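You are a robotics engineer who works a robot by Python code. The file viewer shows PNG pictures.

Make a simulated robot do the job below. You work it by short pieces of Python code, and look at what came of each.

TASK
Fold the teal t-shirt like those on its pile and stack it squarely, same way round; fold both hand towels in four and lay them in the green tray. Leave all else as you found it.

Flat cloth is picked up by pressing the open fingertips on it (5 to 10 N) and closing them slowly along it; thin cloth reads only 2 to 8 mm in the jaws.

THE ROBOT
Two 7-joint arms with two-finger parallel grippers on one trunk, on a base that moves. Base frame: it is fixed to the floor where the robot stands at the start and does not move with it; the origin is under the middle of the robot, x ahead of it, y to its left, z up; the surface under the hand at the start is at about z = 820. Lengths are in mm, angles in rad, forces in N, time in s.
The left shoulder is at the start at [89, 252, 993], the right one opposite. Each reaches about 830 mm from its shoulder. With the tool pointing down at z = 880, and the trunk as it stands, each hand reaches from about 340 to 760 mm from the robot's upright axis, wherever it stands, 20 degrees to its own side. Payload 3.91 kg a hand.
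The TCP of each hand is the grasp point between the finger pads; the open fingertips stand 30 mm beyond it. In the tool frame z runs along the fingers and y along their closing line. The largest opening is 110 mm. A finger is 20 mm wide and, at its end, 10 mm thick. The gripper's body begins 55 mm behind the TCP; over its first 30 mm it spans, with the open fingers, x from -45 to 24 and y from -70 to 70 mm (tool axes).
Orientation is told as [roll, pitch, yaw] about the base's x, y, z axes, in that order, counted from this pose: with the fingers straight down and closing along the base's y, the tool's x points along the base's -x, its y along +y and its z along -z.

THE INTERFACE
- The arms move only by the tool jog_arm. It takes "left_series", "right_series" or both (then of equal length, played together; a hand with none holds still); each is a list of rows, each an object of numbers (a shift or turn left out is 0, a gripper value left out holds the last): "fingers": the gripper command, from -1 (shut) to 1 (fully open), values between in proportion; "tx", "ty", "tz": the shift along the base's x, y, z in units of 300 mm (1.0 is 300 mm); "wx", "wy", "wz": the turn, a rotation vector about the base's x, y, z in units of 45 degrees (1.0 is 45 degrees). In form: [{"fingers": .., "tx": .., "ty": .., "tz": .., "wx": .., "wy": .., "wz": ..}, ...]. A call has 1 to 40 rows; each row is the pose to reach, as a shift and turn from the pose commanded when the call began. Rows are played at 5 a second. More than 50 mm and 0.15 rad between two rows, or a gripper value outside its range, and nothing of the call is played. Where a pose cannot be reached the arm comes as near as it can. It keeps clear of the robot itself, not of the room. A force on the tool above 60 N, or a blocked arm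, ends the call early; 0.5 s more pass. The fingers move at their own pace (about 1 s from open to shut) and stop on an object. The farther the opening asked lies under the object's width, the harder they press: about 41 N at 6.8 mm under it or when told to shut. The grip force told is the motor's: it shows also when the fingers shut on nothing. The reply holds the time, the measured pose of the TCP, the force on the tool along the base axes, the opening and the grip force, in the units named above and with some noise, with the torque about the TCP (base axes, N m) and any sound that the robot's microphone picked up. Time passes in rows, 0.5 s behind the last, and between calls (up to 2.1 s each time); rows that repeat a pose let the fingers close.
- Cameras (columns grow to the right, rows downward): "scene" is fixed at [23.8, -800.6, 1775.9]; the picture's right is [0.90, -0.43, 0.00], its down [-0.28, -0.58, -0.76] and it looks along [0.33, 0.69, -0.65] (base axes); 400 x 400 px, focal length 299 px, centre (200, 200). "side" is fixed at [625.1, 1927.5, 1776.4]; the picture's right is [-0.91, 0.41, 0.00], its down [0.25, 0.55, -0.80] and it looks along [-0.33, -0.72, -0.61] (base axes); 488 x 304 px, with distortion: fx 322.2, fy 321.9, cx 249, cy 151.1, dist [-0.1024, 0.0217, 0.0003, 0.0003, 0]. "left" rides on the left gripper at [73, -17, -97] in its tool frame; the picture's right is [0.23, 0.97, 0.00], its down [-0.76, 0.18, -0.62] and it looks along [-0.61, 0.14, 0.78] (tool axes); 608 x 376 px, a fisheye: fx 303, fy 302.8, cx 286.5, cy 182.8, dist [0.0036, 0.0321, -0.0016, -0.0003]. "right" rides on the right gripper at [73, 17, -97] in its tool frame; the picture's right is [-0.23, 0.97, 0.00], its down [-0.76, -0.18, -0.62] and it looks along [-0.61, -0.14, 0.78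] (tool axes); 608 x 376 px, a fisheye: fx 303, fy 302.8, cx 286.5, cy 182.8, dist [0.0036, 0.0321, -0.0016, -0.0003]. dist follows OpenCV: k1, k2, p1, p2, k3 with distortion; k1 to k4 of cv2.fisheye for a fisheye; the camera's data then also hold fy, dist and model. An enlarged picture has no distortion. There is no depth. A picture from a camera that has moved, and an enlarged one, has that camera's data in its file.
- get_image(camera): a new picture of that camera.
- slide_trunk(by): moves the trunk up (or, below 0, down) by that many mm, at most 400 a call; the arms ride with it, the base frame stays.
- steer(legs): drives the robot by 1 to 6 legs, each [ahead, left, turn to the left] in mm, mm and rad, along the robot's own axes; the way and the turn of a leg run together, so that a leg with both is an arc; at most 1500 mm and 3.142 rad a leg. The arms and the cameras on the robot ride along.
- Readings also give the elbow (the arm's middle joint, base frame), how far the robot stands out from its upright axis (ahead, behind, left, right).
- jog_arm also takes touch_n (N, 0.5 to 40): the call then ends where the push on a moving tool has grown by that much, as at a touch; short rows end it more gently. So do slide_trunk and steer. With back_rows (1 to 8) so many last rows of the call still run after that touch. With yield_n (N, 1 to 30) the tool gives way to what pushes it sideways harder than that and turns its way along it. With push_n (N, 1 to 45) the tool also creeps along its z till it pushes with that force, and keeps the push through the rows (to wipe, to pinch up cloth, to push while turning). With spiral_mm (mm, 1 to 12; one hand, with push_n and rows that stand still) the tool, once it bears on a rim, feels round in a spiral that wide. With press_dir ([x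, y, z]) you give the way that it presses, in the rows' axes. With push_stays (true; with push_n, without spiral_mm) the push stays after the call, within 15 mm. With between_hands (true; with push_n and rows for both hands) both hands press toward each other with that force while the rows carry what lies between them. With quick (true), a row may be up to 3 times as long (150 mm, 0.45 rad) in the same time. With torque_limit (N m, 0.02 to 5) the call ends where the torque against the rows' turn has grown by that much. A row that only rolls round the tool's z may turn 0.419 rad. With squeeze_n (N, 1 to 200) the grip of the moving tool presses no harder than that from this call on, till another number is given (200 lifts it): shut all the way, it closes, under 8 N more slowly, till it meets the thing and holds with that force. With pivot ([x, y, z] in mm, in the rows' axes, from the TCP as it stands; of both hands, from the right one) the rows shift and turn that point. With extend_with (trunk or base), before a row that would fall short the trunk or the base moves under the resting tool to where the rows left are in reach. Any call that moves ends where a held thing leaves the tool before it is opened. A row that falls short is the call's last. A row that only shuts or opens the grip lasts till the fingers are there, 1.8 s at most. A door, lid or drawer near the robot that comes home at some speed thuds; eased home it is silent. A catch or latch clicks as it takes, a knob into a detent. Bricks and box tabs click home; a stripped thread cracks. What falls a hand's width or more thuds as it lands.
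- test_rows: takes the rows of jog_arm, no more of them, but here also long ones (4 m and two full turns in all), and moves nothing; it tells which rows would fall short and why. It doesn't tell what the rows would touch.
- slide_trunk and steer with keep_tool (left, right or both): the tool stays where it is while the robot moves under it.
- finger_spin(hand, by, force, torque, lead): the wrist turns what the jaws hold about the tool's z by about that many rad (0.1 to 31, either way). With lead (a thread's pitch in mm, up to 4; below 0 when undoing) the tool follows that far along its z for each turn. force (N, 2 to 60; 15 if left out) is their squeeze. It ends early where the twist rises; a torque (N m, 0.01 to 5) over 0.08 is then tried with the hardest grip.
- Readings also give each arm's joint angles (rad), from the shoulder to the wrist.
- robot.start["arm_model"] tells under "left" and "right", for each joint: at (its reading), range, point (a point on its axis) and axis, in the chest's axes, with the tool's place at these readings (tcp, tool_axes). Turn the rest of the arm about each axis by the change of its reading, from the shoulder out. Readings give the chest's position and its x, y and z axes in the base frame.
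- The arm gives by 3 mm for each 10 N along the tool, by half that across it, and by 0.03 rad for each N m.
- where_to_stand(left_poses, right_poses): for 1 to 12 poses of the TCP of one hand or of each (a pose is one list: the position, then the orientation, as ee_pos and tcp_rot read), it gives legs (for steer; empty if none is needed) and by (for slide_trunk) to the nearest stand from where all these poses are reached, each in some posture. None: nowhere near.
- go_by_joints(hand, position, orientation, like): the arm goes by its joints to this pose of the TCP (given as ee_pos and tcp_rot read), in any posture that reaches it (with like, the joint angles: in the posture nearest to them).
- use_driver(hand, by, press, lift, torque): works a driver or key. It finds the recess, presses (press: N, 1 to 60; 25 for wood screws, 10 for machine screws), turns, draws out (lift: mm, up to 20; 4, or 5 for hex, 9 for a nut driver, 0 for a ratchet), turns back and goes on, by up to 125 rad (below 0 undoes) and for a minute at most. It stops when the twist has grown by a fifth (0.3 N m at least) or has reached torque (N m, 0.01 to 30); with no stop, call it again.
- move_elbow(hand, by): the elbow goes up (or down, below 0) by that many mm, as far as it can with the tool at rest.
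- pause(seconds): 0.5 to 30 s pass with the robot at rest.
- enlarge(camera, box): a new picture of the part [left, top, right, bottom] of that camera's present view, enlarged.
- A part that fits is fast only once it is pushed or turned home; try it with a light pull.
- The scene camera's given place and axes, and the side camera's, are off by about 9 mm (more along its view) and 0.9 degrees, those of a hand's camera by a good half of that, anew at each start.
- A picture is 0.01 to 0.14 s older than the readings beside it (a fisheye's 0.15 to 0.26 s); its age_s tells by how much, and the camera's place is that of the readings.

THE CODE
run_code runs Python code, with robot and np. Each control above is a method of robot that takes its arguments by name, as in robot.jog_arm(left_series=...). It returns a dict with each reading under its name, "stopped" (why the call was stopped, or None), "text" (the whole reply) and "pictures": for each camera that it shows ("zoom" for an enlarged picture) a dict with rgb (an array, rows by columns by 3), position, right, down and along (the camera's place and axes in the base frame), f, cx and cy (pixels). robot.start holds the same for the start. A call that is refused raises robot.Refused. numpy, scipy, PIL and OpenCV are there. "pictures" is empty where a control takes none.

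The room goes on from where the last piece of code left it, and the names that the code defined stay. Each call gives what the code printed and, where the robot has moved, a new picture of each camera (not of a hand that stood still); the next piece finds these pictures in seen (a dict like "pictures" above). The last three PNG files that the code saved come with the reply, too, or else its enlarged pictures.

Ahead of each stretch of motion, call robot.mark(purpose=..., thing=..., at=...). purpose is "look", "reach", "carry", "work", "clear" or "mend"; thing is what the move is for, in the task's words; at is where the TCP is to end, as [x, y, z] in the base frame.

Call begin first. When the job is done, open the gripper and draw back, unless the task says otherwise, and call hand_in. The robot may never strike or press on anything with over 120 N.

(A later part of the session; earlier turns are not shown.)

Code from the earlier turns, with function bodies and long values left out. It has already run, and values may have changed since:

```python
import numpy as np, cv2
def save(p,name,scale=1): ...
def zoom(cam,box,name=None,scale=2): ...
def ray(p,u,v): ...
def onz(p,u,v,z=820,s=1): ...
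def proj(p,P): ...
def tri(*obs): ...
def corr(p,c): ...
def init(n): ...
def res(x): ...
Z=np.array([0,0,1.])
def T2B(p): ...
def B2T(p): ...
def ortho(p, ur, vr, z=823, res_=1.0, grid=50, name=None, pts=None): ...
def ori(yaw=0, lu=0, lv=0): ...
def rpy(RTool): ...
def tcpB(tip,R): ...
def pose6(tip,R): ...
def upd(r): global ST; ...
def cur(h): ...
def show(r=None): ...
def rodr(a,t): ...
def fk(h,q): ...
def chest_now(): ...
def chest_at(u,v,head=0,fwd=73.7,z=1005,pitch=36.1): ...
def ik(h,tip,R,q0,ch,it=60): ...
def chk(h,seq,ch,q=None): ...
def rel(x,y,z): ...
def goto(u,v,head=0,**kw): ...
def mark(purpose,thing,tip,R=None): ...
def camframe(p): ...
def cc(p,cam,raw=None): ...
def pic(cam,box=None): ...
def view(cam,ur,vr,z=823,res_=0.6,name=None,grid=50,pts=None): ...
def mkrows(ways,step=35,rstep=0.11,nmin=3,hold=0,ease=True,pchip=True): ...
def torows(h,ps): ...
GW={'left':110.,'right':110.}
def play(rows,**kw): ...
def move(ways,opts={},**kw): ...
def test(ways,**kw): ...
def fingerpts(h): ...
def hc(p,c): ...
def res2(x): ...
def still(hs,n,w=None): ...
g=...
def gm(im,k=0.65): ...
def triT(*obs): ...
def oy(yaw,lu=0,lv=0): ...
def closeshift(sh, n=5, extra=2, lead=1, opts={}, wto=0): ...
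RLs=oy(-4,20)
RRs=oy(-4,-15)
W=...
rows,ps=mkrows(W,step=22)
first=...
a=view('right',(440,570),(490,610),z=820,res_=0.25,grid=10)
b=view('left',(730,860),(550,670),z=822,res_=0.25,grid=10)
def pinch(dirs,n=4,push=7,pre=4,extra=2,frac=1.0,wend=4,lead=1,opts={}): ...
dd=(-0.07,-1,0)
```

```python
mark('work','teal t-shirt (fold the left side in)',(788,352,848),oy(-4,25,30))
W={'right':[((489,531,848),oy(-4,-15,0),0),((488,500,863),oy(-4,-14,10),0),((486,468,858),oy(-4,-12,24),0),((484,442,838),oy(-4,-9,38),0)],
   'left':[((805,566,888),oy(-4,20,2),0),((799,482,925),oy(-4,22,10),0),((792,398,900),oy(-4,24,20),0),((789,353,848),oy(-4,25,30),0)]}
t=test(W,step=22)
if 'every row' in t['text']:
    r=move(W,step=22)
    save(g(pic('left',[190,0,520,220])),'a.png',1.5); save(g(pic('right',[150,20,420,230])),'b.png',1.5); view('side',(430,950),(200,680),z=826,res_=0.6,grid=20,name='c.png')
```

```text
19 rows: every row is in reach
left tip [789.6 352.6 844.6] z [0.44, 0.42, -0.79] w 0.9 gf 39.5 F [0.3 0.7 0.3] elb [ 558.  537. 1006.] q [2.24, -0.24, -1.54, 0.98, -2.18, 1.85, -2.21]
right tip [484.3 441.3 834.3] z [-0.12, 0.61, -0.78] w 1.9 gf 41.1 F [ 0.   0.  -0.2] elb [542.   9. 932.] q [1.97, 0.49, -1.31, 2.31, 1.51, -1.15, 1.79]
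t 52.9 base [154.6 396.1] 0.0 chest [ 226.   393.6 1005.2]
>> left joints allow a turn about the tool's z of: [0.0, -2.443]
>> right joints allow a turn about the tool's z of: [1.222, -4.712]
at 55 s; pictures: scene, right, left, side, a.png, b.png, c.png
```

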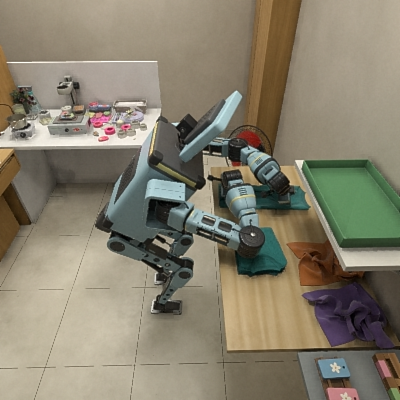

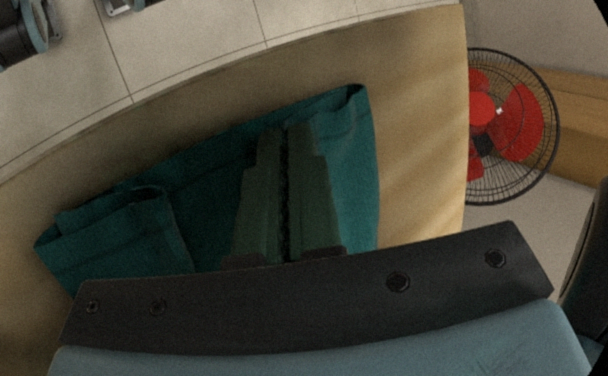

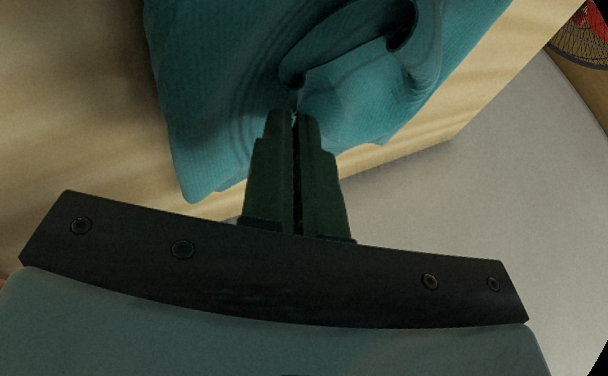

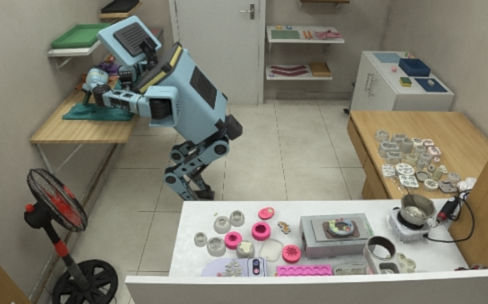

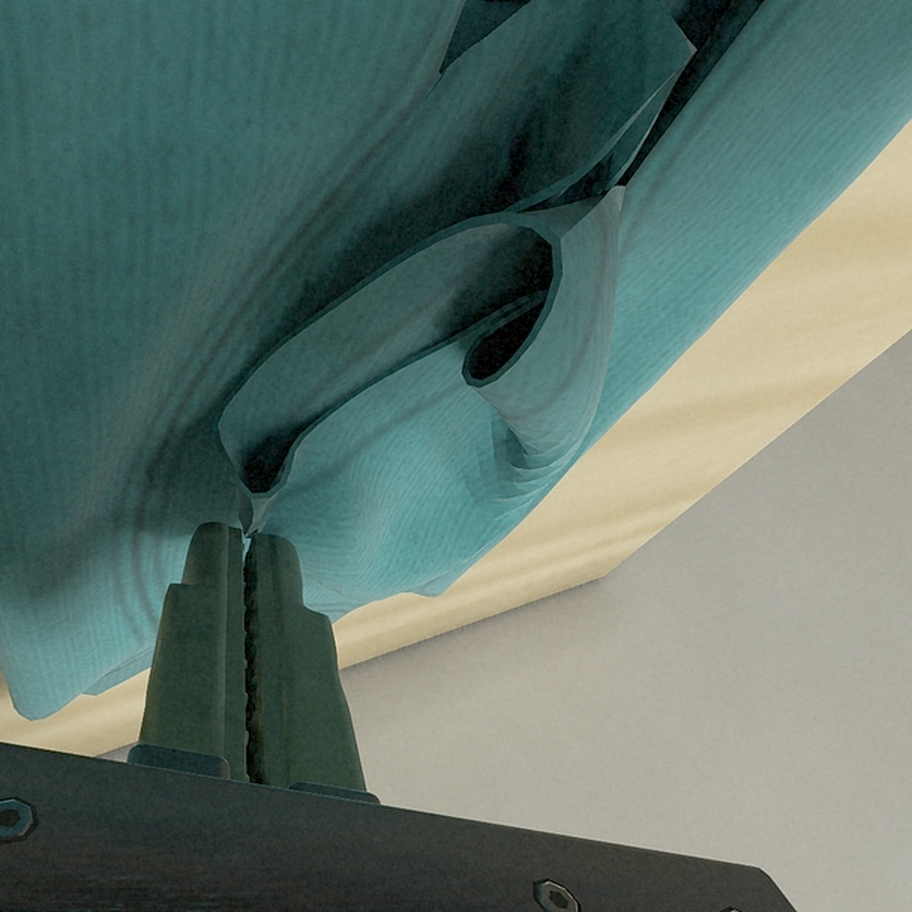

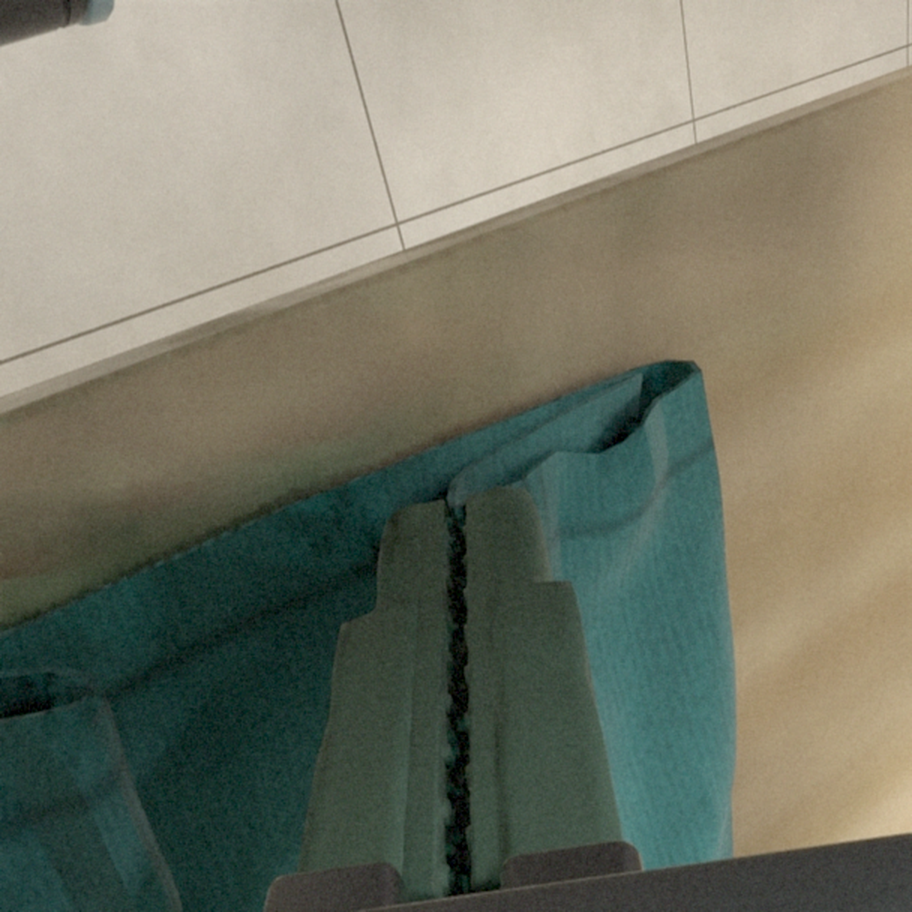

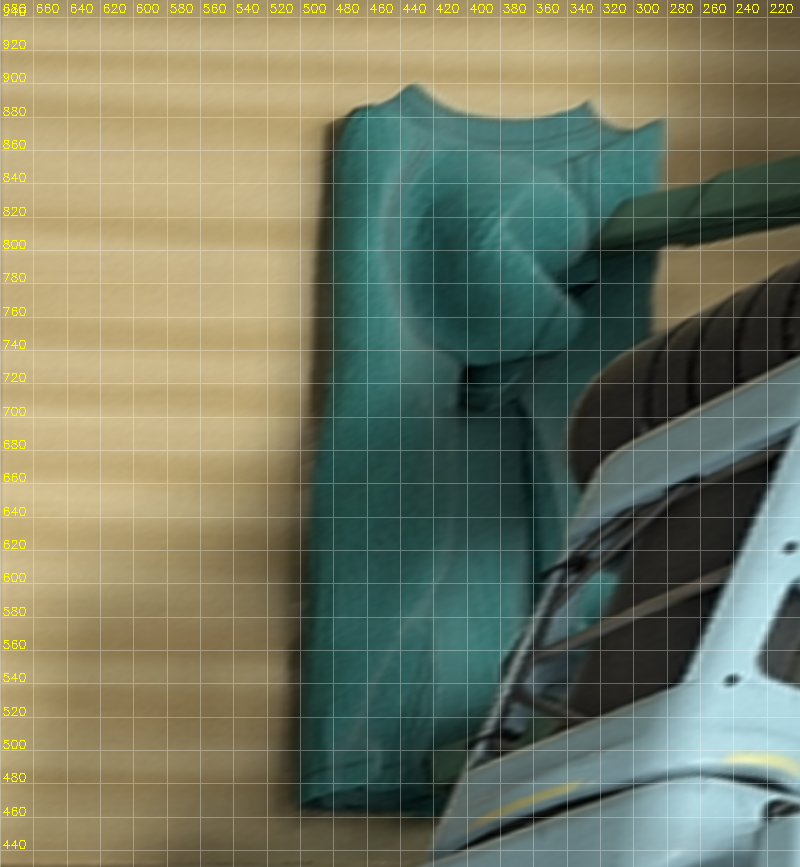

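```python
mark('clear','teal t-shirt',(740,370,900),oy(-4,20,10))
def seq(ways):
    return {h+'_series':torows(h,[(np.array(a,float),b,c_) for a,b,c_ in L]) for h,L in ways.items()}
rows=seq({'left':[((789,353,848),oy(-4,25,30),12),((789,352,853),oy(-4,25,30),26),((787,347,866),oy(-4,25,27),30),((780,345,890),oy(-4,24,21),30),((765,355,912),oy(-4,23,14),30),((755,368,922),oy(-4,22,8),30)],
          'right':[((484,441,838),oy(-4,-9,38),12),((484,439,843),oy(-4,-9,38),24),((485,430,857),oy(-4,-9,35),26),((487,410,878),oy(-2,-9,29),26),((490,385,893),oy(2,-9,24),26),((492,365,898),oy(7,-8,20),26)]})
r=play(rows)
save(g(pic('left',[130,0,460,220])),'a.png',1.5); view('scene',(430,950),(200,600),z=828,res_=0.6,grid=20,name='b.png'); save(pic('side',[55,85,150,145]),'c.png',2)
```

```text
left tip [755.2 368.5 922. ] z [0.39, 0.1, -0.92] w 29.4 gf 0.0 F [0.  0.2 0.2] elb [ 569.  632. 1062.] q [2.39, 0.05, -1.43, 1.35, -1.84, 1.75, -1.99]
right tip [491.5 365.3 898.5] z [-0.18, 0.32, -0.93] w 27.0 gf 0.1 F [-0.8 -0.   0.3] elb [ 545.    2. 1006.] q [2.2, 0.52, -1.2, 2.2, 1.93, -1.51, 1.59]
t 57.2 base [154.6 396.1] 0.0 chest [ 225.9  393.5 1006.3]
>> left joints allow a turn about the tool's z of: [1.047, -5.061]
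>> right joints allow a turn about the tool's z of: [1.745, -4.712]
at 57 s; pictures: scene, right, left, side, a.png, b.png, c.png
```

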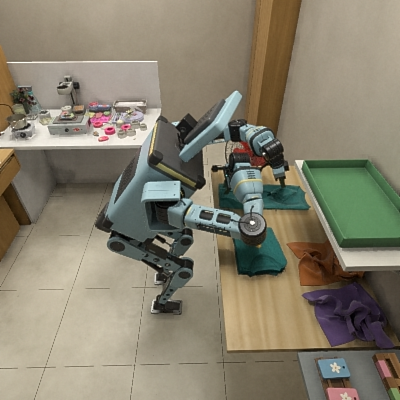

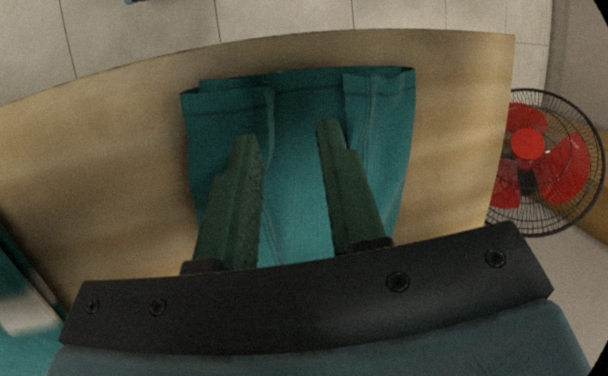

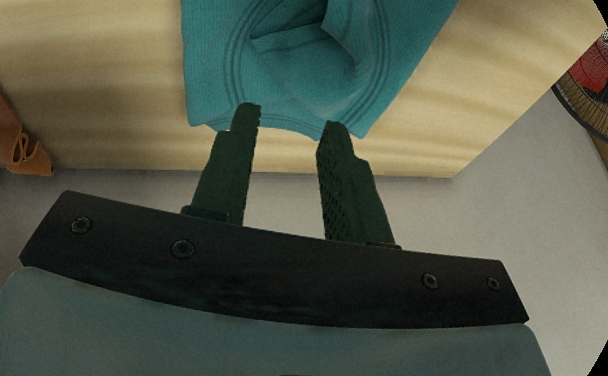

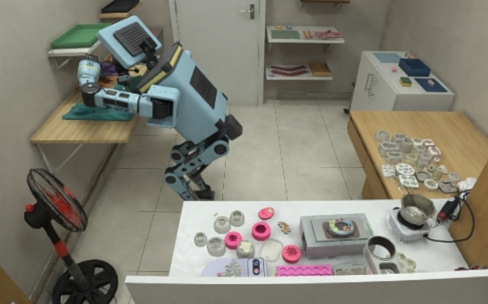

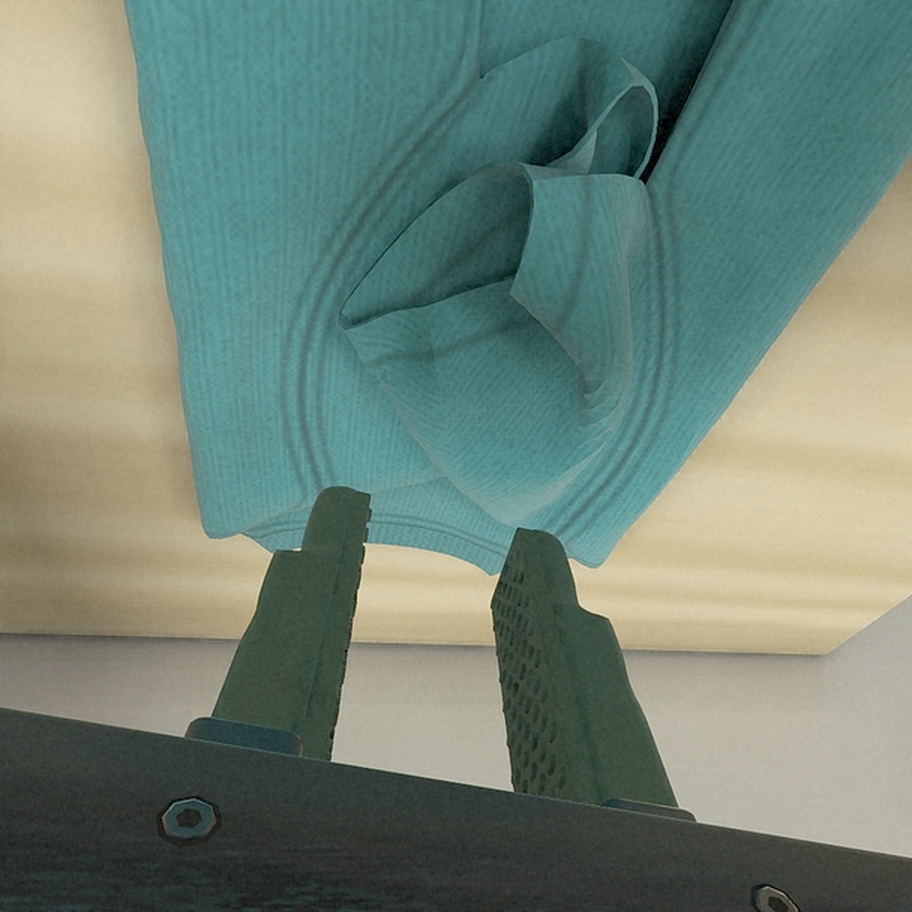

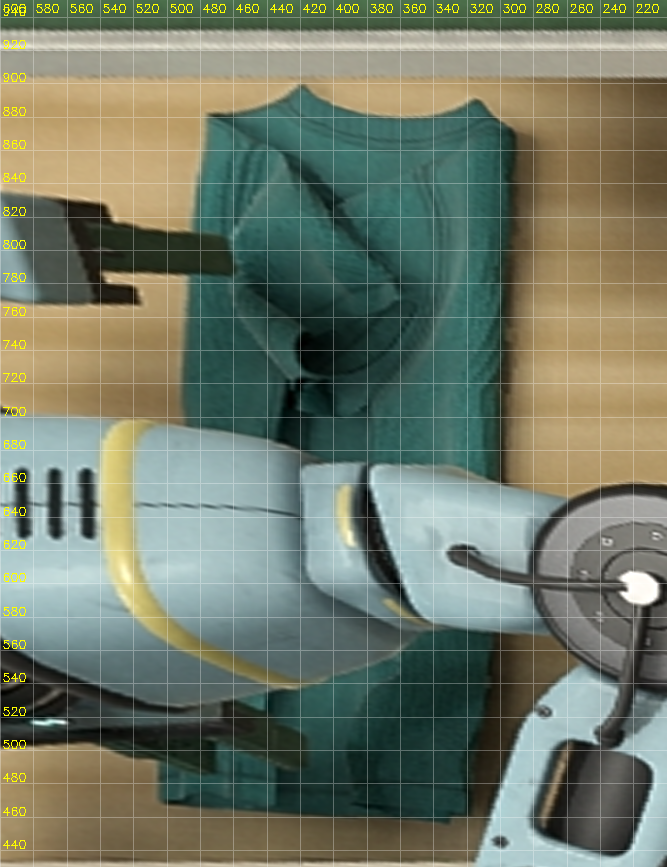

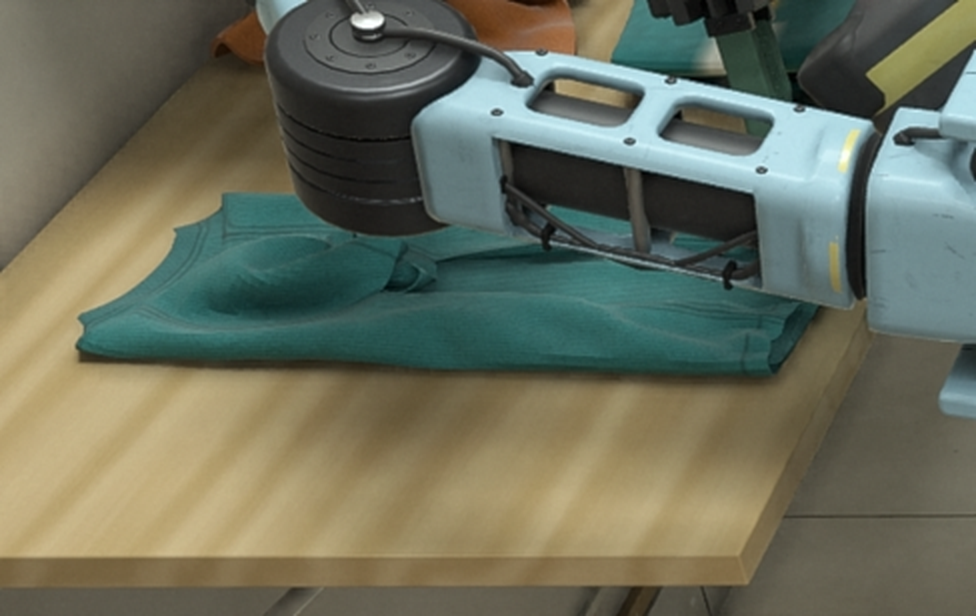

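```python
A1=pic('left',[220,-0,420,140]); save(g(A1,0.8),'a.png',1.5)
A2=pic('scene',[265,172,313,215]); save(g(A2,0.7),'b.png',2)
A3=pic('side',[62,102,104,124]); save(g(A3,0.7),'c.png',2)
```

```text
at 57 s; pictures: a.png, b.png, c.png
```

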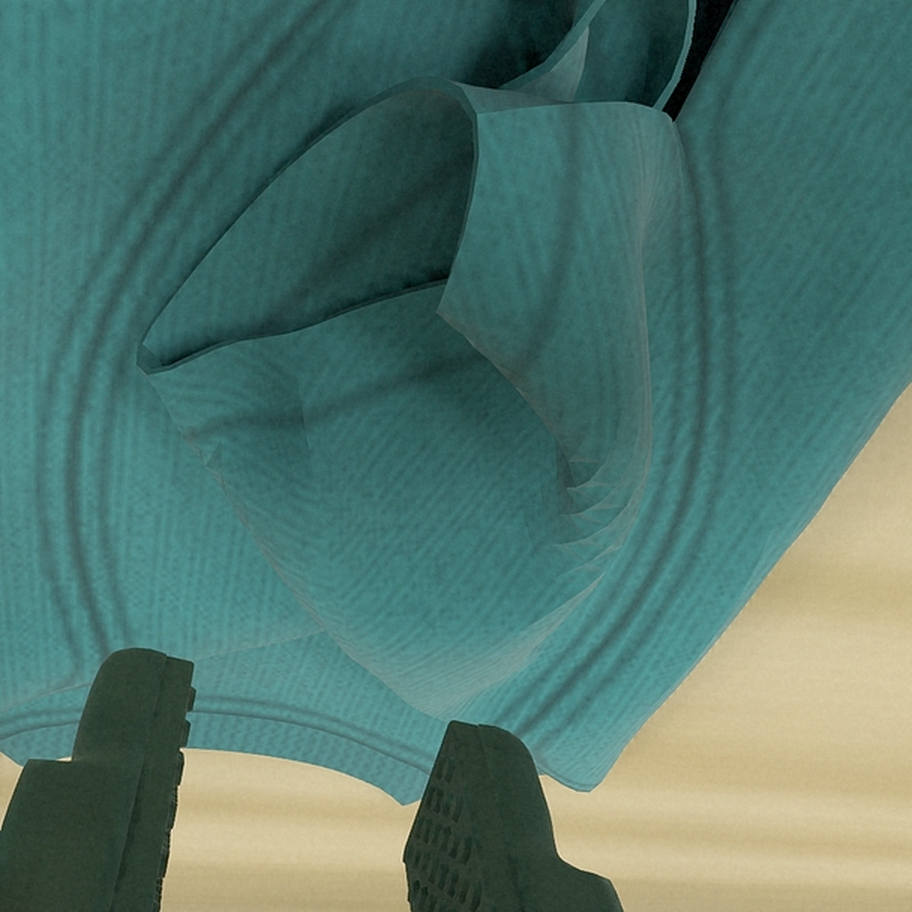

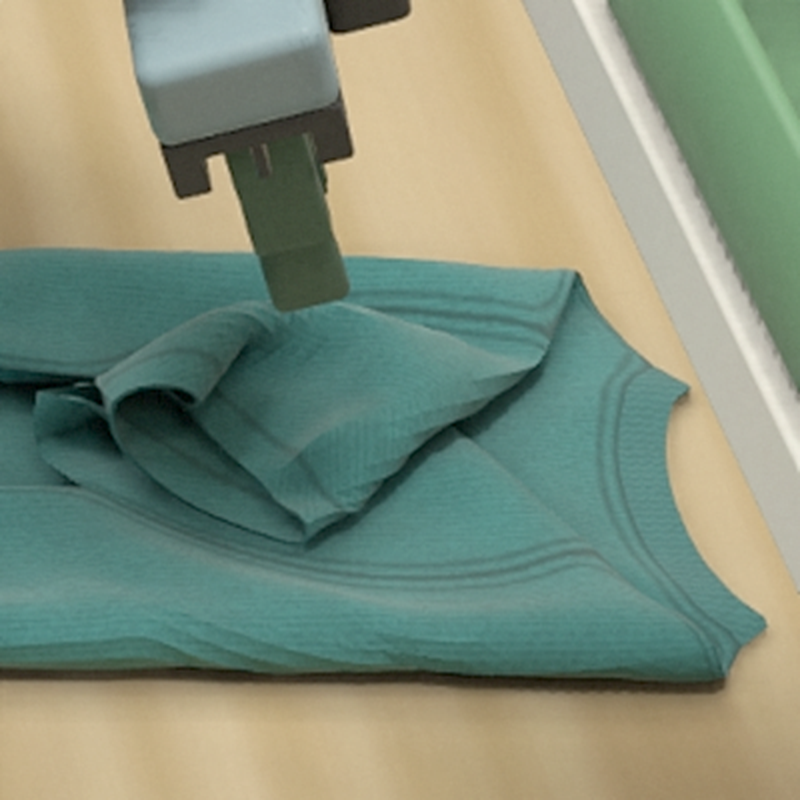

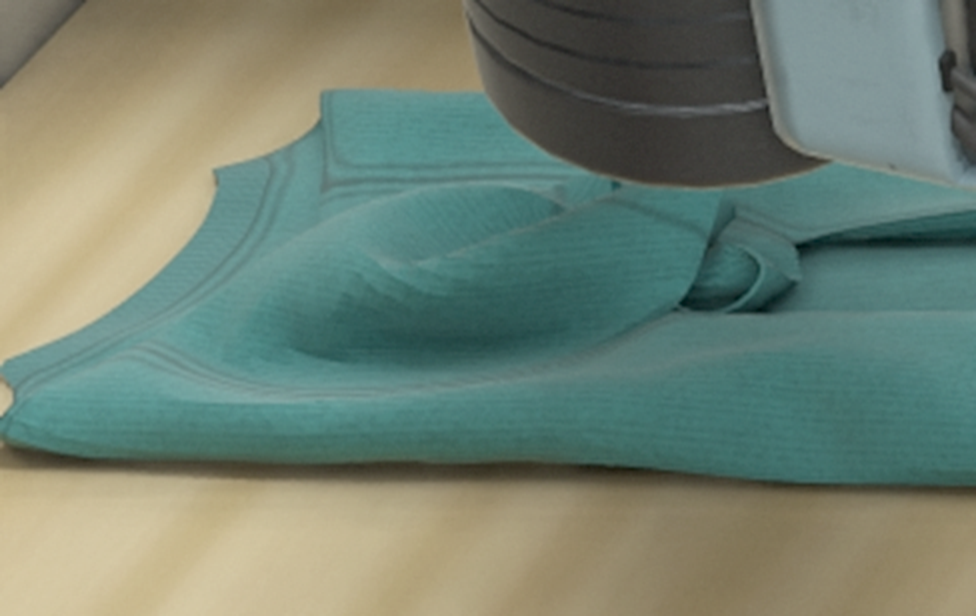

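```python
print('tip',triT((A1,143,362,1.5),(A2,308,540,2)))
print('cuff fold',triT((A1,438,314,1.5),(A2,197,400,2),(A3,615,195,2)))
print('cuff corner',triT((A1,478,113,1.5),(A2,135,392,2),(A3,727,195,2)))
print('dimple',triT((A1,570,485,1.5),(A2,262,315,2),(A3,412,267,2)))
print('shoulderL',triT((A1,592,790,1.5),(A2,578,271,2)))
print('shoulderR',triT((A3,323,91,2),(A2,725,672,2)))
print('neckR',triT((A3,216,170,2),(A2,766,624,2)))
print('neckL',triT((A1,403,804,1.5),(A2,689,388,2),(A3,2,365,2)))
```

```text
tip (array([766.6, 347.3, 832.2]), [1.0, 1.0])
cuff fold (array([742.3, 389.9, 851.1]), [2.1, 0.9, 3.0])
cuff corner (array([717.5, 388. , 852.2]), [4.0, 5.8, 1.8])
dimple (array([774.7, 427.1, 849.4]), [7.4, 5.3, 9.3])
shoulderL (array([880.3, 472.2, 829.3]), [1.4, 1.4])
shoulderR (array([872.6, 292.1, 830.4]), [1.0, 1.0])
neckR (array([894.3, 320.5, 821.5]), [0.0, 0.0])
neckL (array([903.6, 425.8, 820.8]), [2.0, 1.0, 1.3])
at 57 s; pictures: none, as the robot has not moved
```

```python
save(gm(view('right',(440,540),(300,520),z=822,res_=0.2,grid=10)),'a.png')
def oy2(yaw,lu=0,lv=0,fr=-4): return rodr(Z,np.radians(fr))@ori(yaw,lu,lv)
for (ll,lr,lu) in((0,12,7),(-8,8,7),(-10,0,7),(-5,10,0)):
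    print(ll,lr,lu)
    test({'left':[((755,402,880),oy2(90,10,-8),45),((620,460,900),oy2(90,8,ll),34),((484,478,850),oy2(90,lu,ll),34),((484,478,823),oy2(90,lu,ll),34),((680,464,960),oy2(90,5,ll),34),((865,451,845),oy2(90,5,ll),34)],
          'right':[((485,345,880),oy2(60,0,15),34),((478,338,870),oy2(90,lu,lr),34),((474,336,850),oy2(90,lu,lr),34),((474,336,823),oy2(90,lu,lr),34),((670,322,960),oy2(90,5,lr),34),((855,309,845),oy2(90,5,lr),34)]},step=45,rstep=0.14)
```

```text
0 12 7
35 rows: every row is in reach
-8 8 7
35 rows: every row is in reach
-10 0 7
36 rows: every row is in reach
-5 10 0
35 rows: every row is in reach
at 57 s; pictures: scene, side, a.png
```

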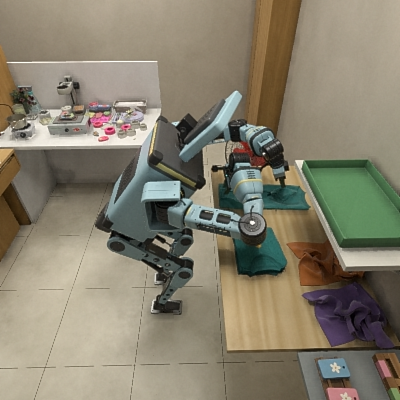

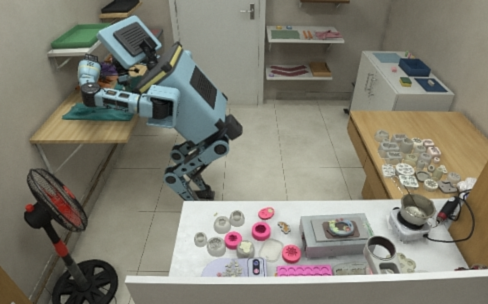

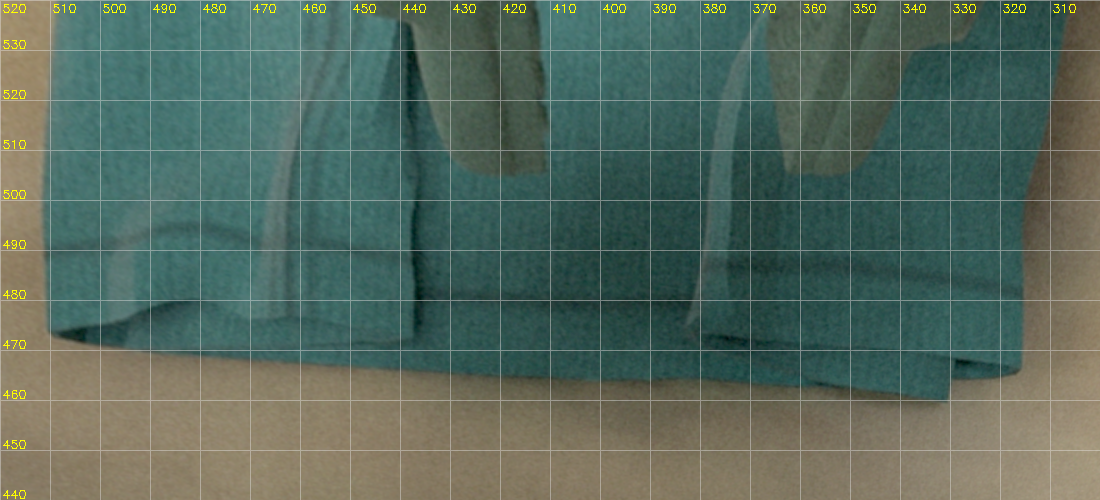

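```python
RLh=oy2(90,7,-8); RRh=oy2(90,7,8)
mark('work','teal t-shirt (pat the sleeves flat)',(755,404,830),oy2(90,3,-8))
W={'left':[((756,392,905),oy2(55,12,-2),40),((755,404,860),oy2(90,3,-8),44)],
   'right':[((482,348,888),oy2(55,0,12),32),((475,340,866),RRh,36)]}
t=test(W,step=30,rstep=0.13)
if 'every row' in t['text']:
    r=move(W,step=30,rstep=0.13)
    r=move({'left':[((755,404,824),None,44)]},step=10,ease=False,opts=dict(touch_n=8))
    save(g(pic('scene',[265,172,313,215]),0.7),'a.png',2)
```

```text
16 rows: every row is in reach
left tip [754.5 404.5 859.2] z [0.04, -0.14, -0.99] w 44.6 gf 0.1 F [-0.4  0.   0.1] elb [574. 677. 988.] q [2.15, 0.18, -1.22, 1.26, -1.69, 1.73, -0.57]
right tip [475.6 339.5 865.2] z [0.14, 0.13, -0.98] w 36.0 gf 0.1 F [ 0.3 -0.1  0. ] elb [ 556.   32. 1012.] q [2.23, 0.42, -1.24, 2.43, 1.67, -1.71, 0.52]
t 60.8 base [154.7 396. ] 0.0 chest [ 226.   393.2 1005.4]
>> left joints allow a turn about the tool's z of: [2.269, -3.665]
>> right joints allow a turn about the tool's z of: [0.698, -3.491]
left tip [755.3 403.9 826.3] z [0.04, -0.14, -0.99] w 41.5 gf 0.7 F [-0.7  0.2  4.6] elb [573. 680. 970.] q [2.1, 0.19, -1.25, 1.28, -1.72, 1.68, -0.58]
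right tip [475.4 339.7 865.4] z [0.13, 0.13, -0.98] w 36.0 gf 0.0 F [ 0.4 -0.2 -0.1] elb [ 556.   32. 1012.] q [2.23, 0.42, -1.24, 2.43, 1.67, -1.71, 0.52]
t 63.0 base [154.6 396.1] 0.0 chest [ 225.7  393.3 1005.5]
>> left joints allow a turn about the tool's z of: [2.443, -3.665]
at 63 s; pictures: scene, right, left, side, a.png
```

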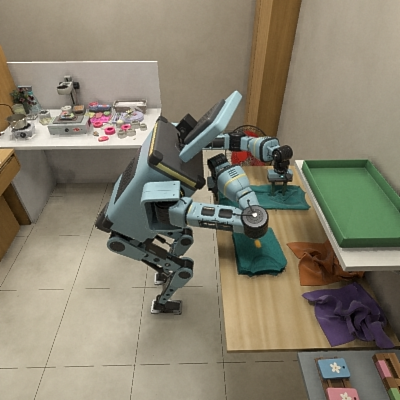

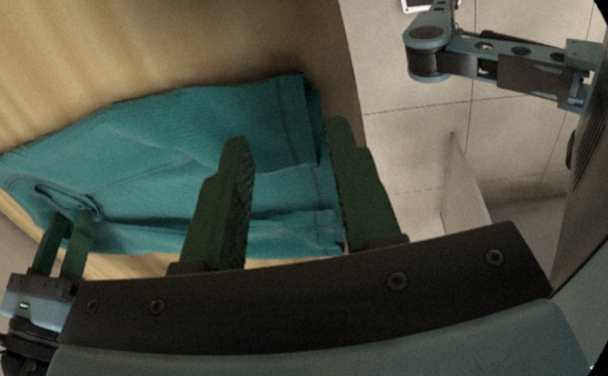

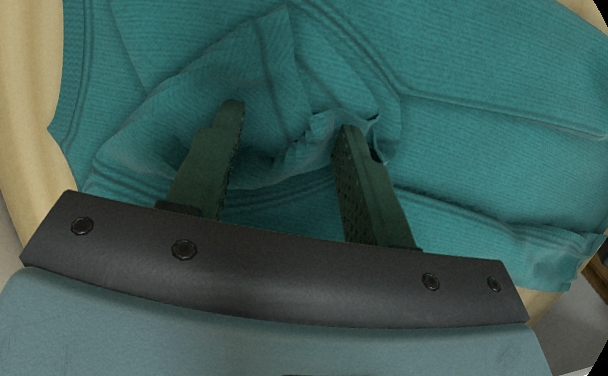

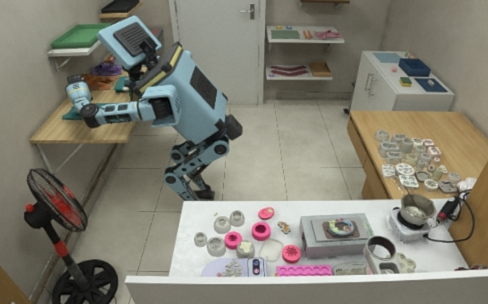

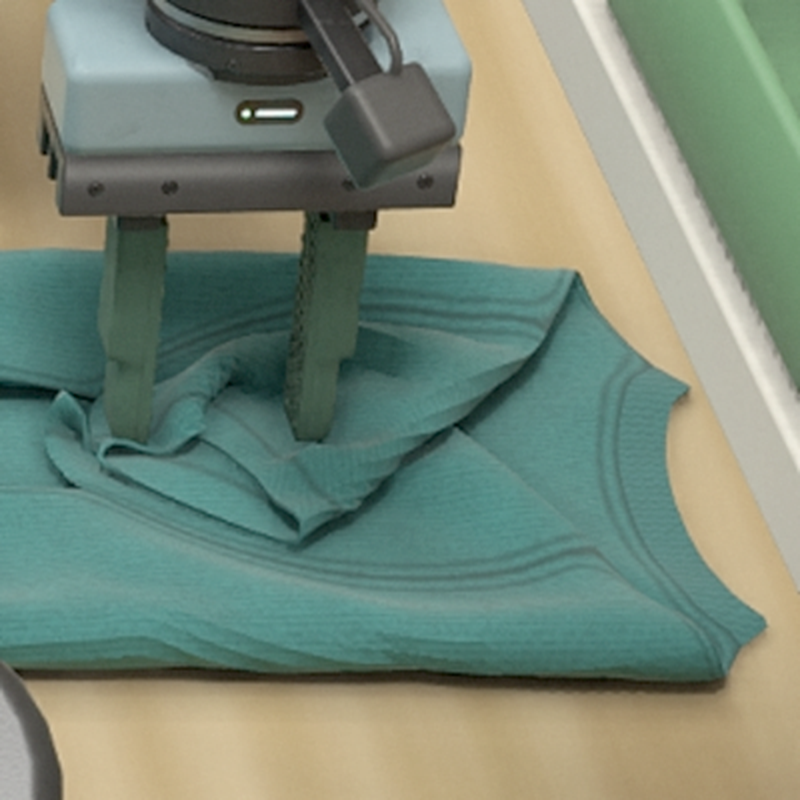

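```python
mark('reach','teal t-shirt (hem corners)',(481,480,823),RLh)
W={'left':[((753,405,858),oy2(90,3,-8),42),((700,430,885),oy2(90,5,-8),38),((540,474,880),RLh,34),((482,480,848),RLh,34)],
   'right':[((475,340,864),RRh,36),((475,340,860),RRh,36),((474,340,852),RRh,36),((474,340,848),RRh,36)]}
t=test(W,step=32)
if 'every row' in t['text']:
    r=move(W,step=32)
    a=view('left',(430,540),(430,540),z=821,res_=0.22,grid=10); b=view('right',(430,540),(290,400),z=821,res_=0.22,grid=10); save(gm(np.hstack([a,b])),'a.png')
    save(g(pic('scene',[265,172,313,215]),0.7),'b.png',2); view('side',(430,950),(200,680),z=826,res_=0.6,grid=20,name='c.png')
```

```text
13 rows: every row is in reach
left tip [481.6 479.7 846. ] z [0.11, -0.15, -0.98] w 35.3 gf 0.0 F [-0.3  0.2  0. ] elb [537. 803. 996.] q [2.18, 0.58, -1.26, 2.49, -1.5, 1.66, 0.28]
right tip [474.1 340.3 848.6] z [0.13, 0.13, -0.98] w 36.0 gf 0.1 F [ 0.1 -0.5 -0.2] elb [ 557.   32. 1001.] q [2.2, 0.42, -1.28, 2.45, 1.61, -1.7, 0.53]
t 66.1 base [154.7 396. ] 0.0 chest [ 226.1  393.2 1005.2]
>> left joints allow a turn about the tool's z of: [3.142, -2.618]
>> right joints allow a turn about the tool's z of: [2.443, -3.491]
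at 66 s; pictures: scene, right, left, side, a.png, b.png, c.png
```

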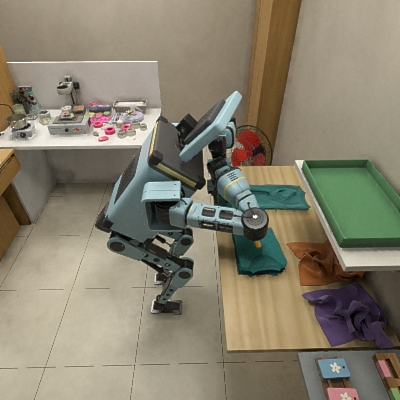

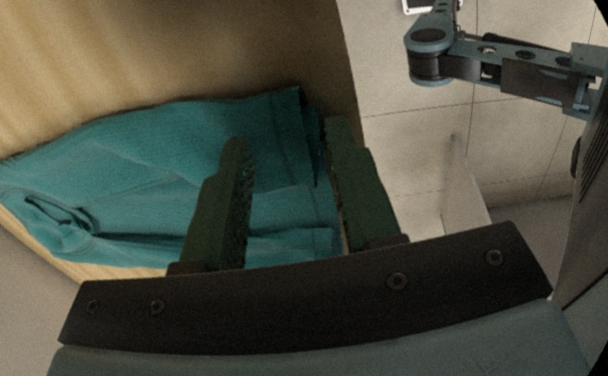

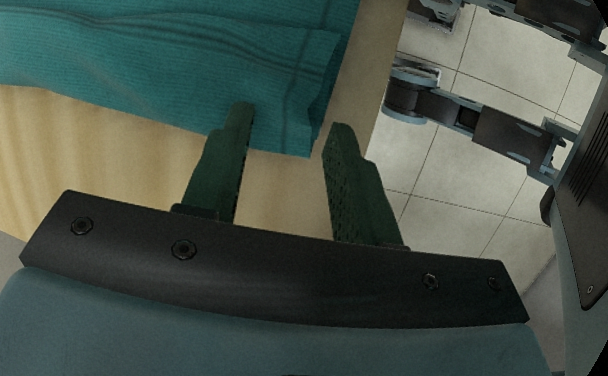

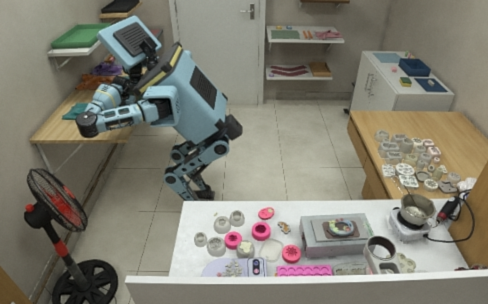

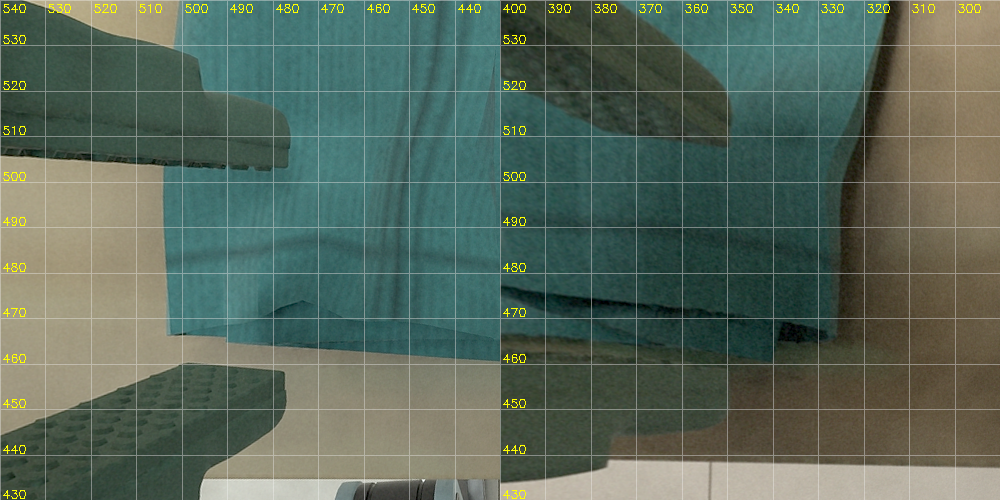

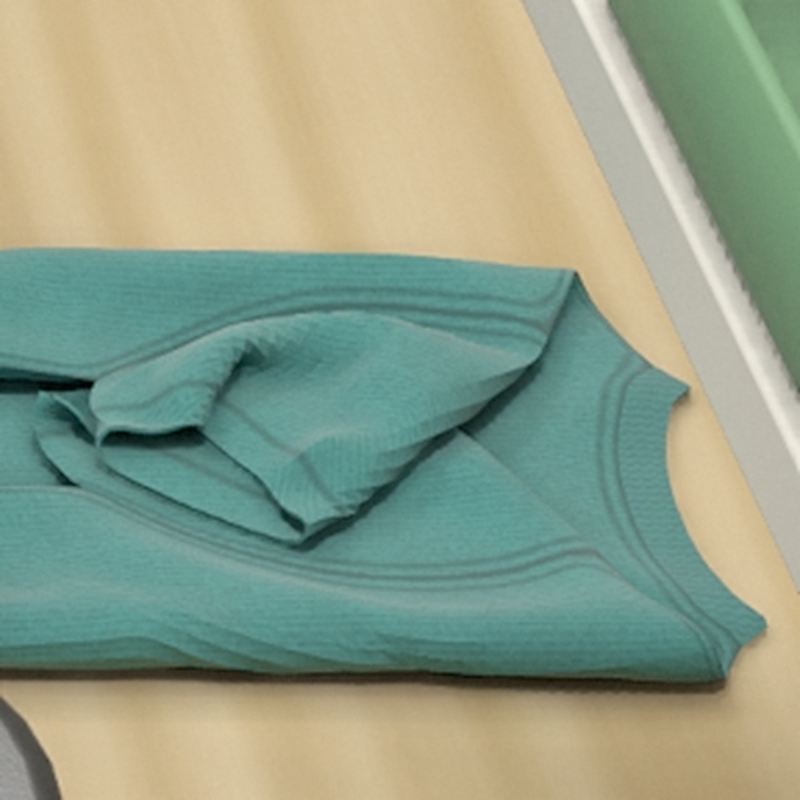

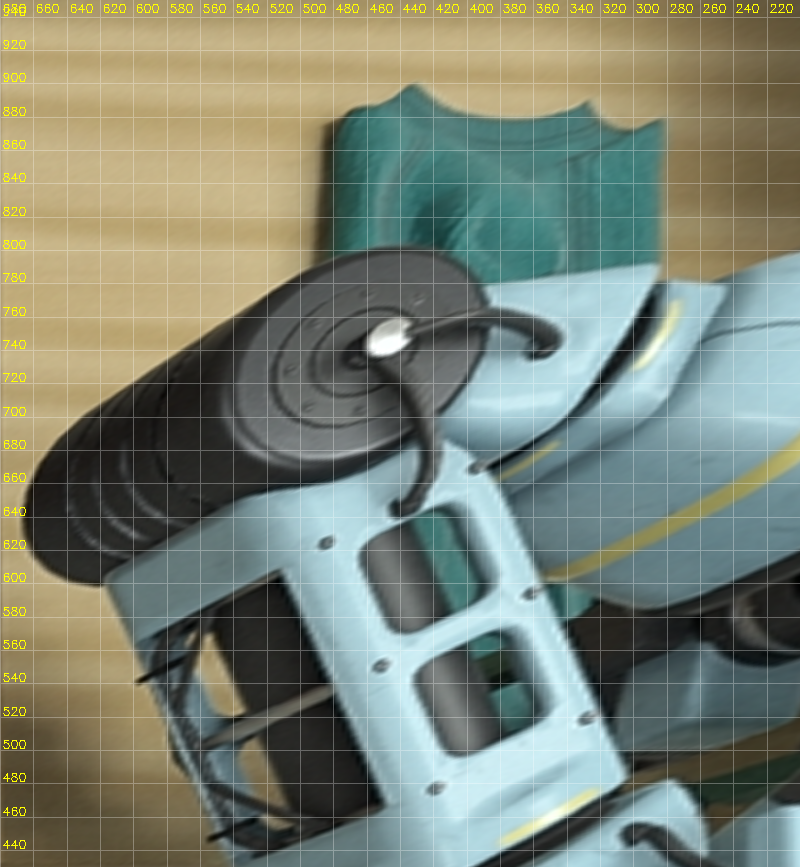

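```python
r=move({'left':[((478.5,478,828),RLh,35)],'right':[((475,346,828),RRh,36)]},step=15)
mark('work','teal t-shirt (pinch the hem corners)',(493,477,824),RLh)
dd=(1,-0.07,0)
r=pinch({'left':dd,'right':dd},pre=5,n=5,push=8,frac=0.9)
save(g(pic('left',[190,40,390,220])),'a.png',1.5); save(g(pic('right',[190,40,390,220])),'b.png',1.5)
```

```text
left tip [478.9 477.8 828.2] z [0.11, -0.15, -0.98] w 35.3 gf 0.1 F [-0.1  0.1  0. ] elb [538. 801. 984.] q [2.14, 0.57, -1.3, 2.51, -1.57, 1.66, 0.29]
right tip [474.5 345.9 827.4] z [0.13, 0.13, -0.98] w 36.0 gf 0.0 F [-0.1 -0.4 -0.2] elb [559.  36. 986.] q [2.15, 0.41, -1.33, 2.45, 1.54, -1.69, 0.53]
t 67.1 base [154.7 396. ] 0.0 chest [ 226.1  393.3 1005.2]
>> left joints allow a turn about the tool's z of: [3.316, -2.618]
>> right joints allow a turn about the tool's z of: [2.443, -3.491]
left tip [492.  476.8 822.9] z [0.11, -0.15, -0.98] w 5.9 gf 6.7 F [-1.4  0.4  8. ] elb [536. 804. 978.] q [2.12, 0.58, -1.31, 2.47, -1.6, 1.65, 0.24]
right tip [487.9 345.6 823.3] z [0.13, 0.13, -0.98] w 5.9 gf 6.4 F [-1.3 -0.3  8.1] elb [556.  29. 982.] q [2.14, 0.43, -1.34, 2.42, 1.52, -1.68, 0.47]
t 74.4 base [154.6 396.1] 0.0 chest [ 225.2  393.4 1005.6]
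>> left joints allow a turn about the tool's z of: [3.142, -2.793]
>> right joints allow a turn about the tool's z of: [2.443, -3.491]
at 74 s; pictures: scene, right, left, side, a.png, b.png
```

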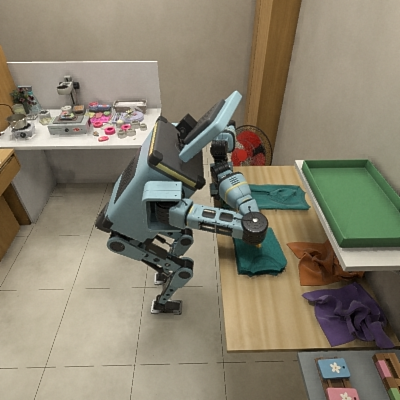

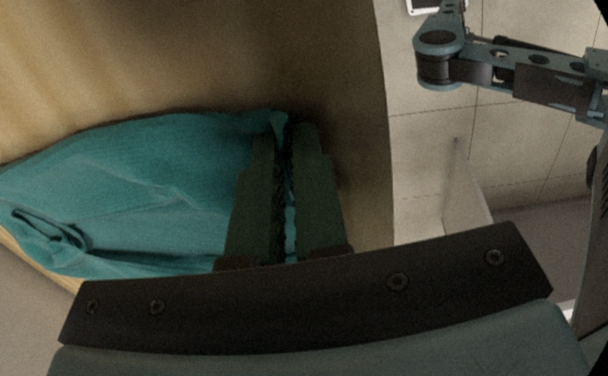

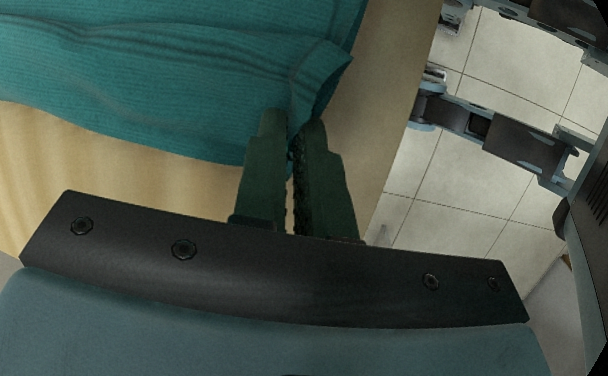

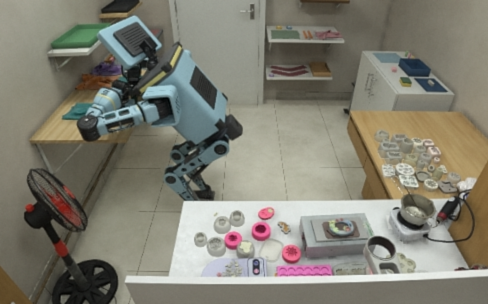

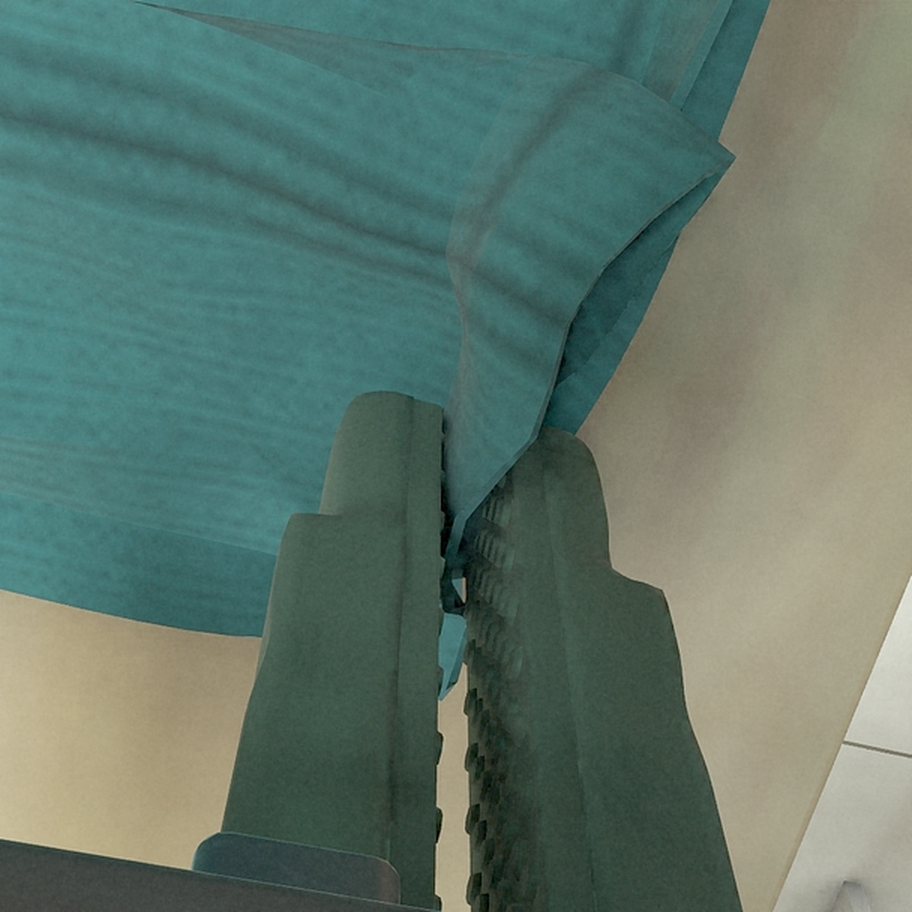

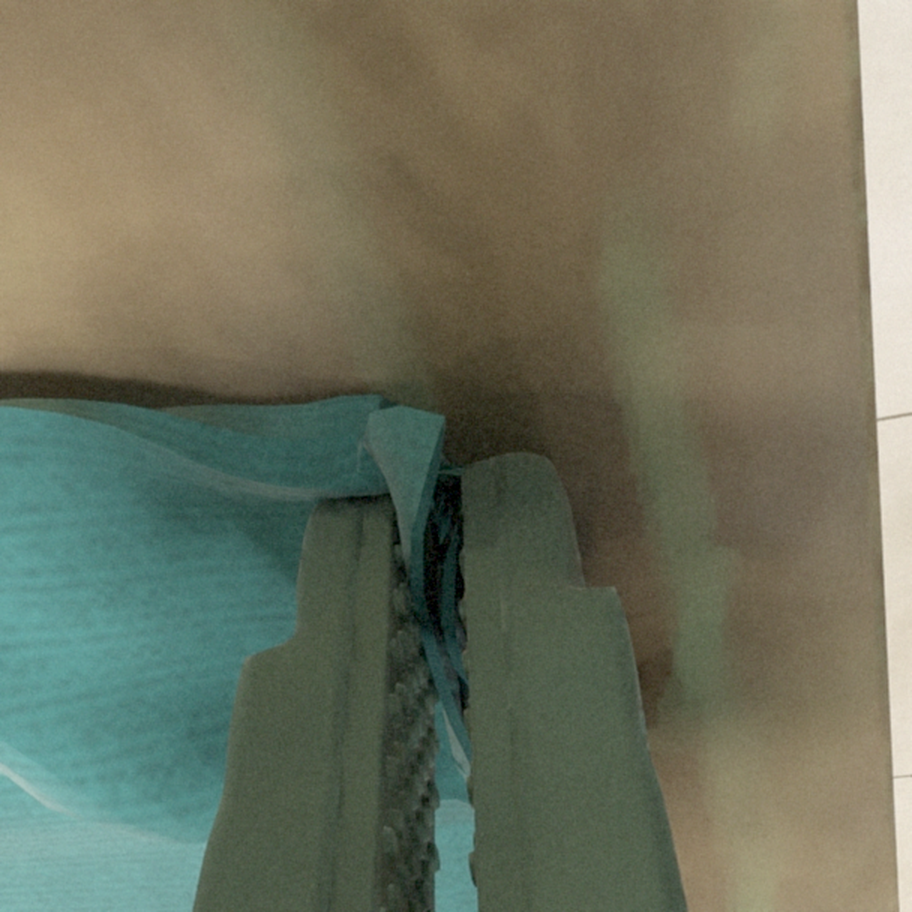

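```python
print(r['text'])
r=play(seq({h:[(cur(h)[0]+np.array([0,0,1.0]),cur(h)[1],0)]*2 for h in('left','right')}))
```

```text
time_s: 74.4
left_ee_pos: [640.0, 246.3, 852.4]
left_tcp_rot: [-0.124, 0.14, 1.089]
left_contact_force: [-1.1, 0.9, 8.0]
left_mean force: [-1.24, 0.88, 7.81]
left_wrist_torque: [-0.04, -0.04, -0.01]
left_width: 5.9
left_finger_force: 6.7
left_joint angles: [2.121, 0.581, -1.309, 2.473, -1.595, 1.653, 0.243]
left_elbow: [812.0, 523.0, 978.1]
right_ee_pos: [580.1, 120.3, 852.8]
right_tcp_rot: [-0.122, -0.14, 1.094]
right_contact_force: [-1.3, 0.2, 8.1]
right_mean force: [-1.45, 0.24, 7.81]
right_wrist_torque: [0.01, 0.02, 0.02]
right_width: 5.9
right_finger_force: 6.4
right_joint angles: [2.14, 0.429, -1.339, 2.419, 1.517, -1.681, 0.473]
right_elbow: [521.9, -195.0, 982.1]
left joints allow a turn about the tool's z of: [3.142, -2.793]
right joints allow a turn about the tool's z of: [2.443, -3.491]
trunk travel left (down, up): [-252.0, 262.0]
robot x, y, heading: [299.8, 301.5, -0.41]
stands out: [470.0, 320.0, 480.0, 430.0]
chest position: [363.4, 270.9, 1005.6]
chest axes: [[0.7414, -0.3228, -0.5883], [0.3992, 0.9169, 0.0], [0.5394, -0.2349, 0.8087]]
left tip [492.  476.8 822.9] z [0.11, -0.15, -0.98] w 5.9 gf 7.0 F [-1.6  0.4  7.9] elb [536. 804. 978.] q [2.12, 0.58, -1.31, 2.47, -1.6, 1.65, 0.24]
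right tip [487.9 345.6 823.3] z [0.13, 0.13, -0.98] w 5.9 gf 6.1 F [-1.5 -0.3  7.8] elb [556.  29. 982.] q [2.14, 0.43, -1.34, 2.42, 1.52, -1.68, 0.47]
t 74.9 base [154.6 396.1] 0.0 chest [ 225.2  393.4 1005.6]
>> left joints allow a turn about the tool's z of: [3.142, -2.793]
>> right joints allow a turn about the tool's z of: [2.443, -3.491]
at 75 s; pictures: scene, side
```

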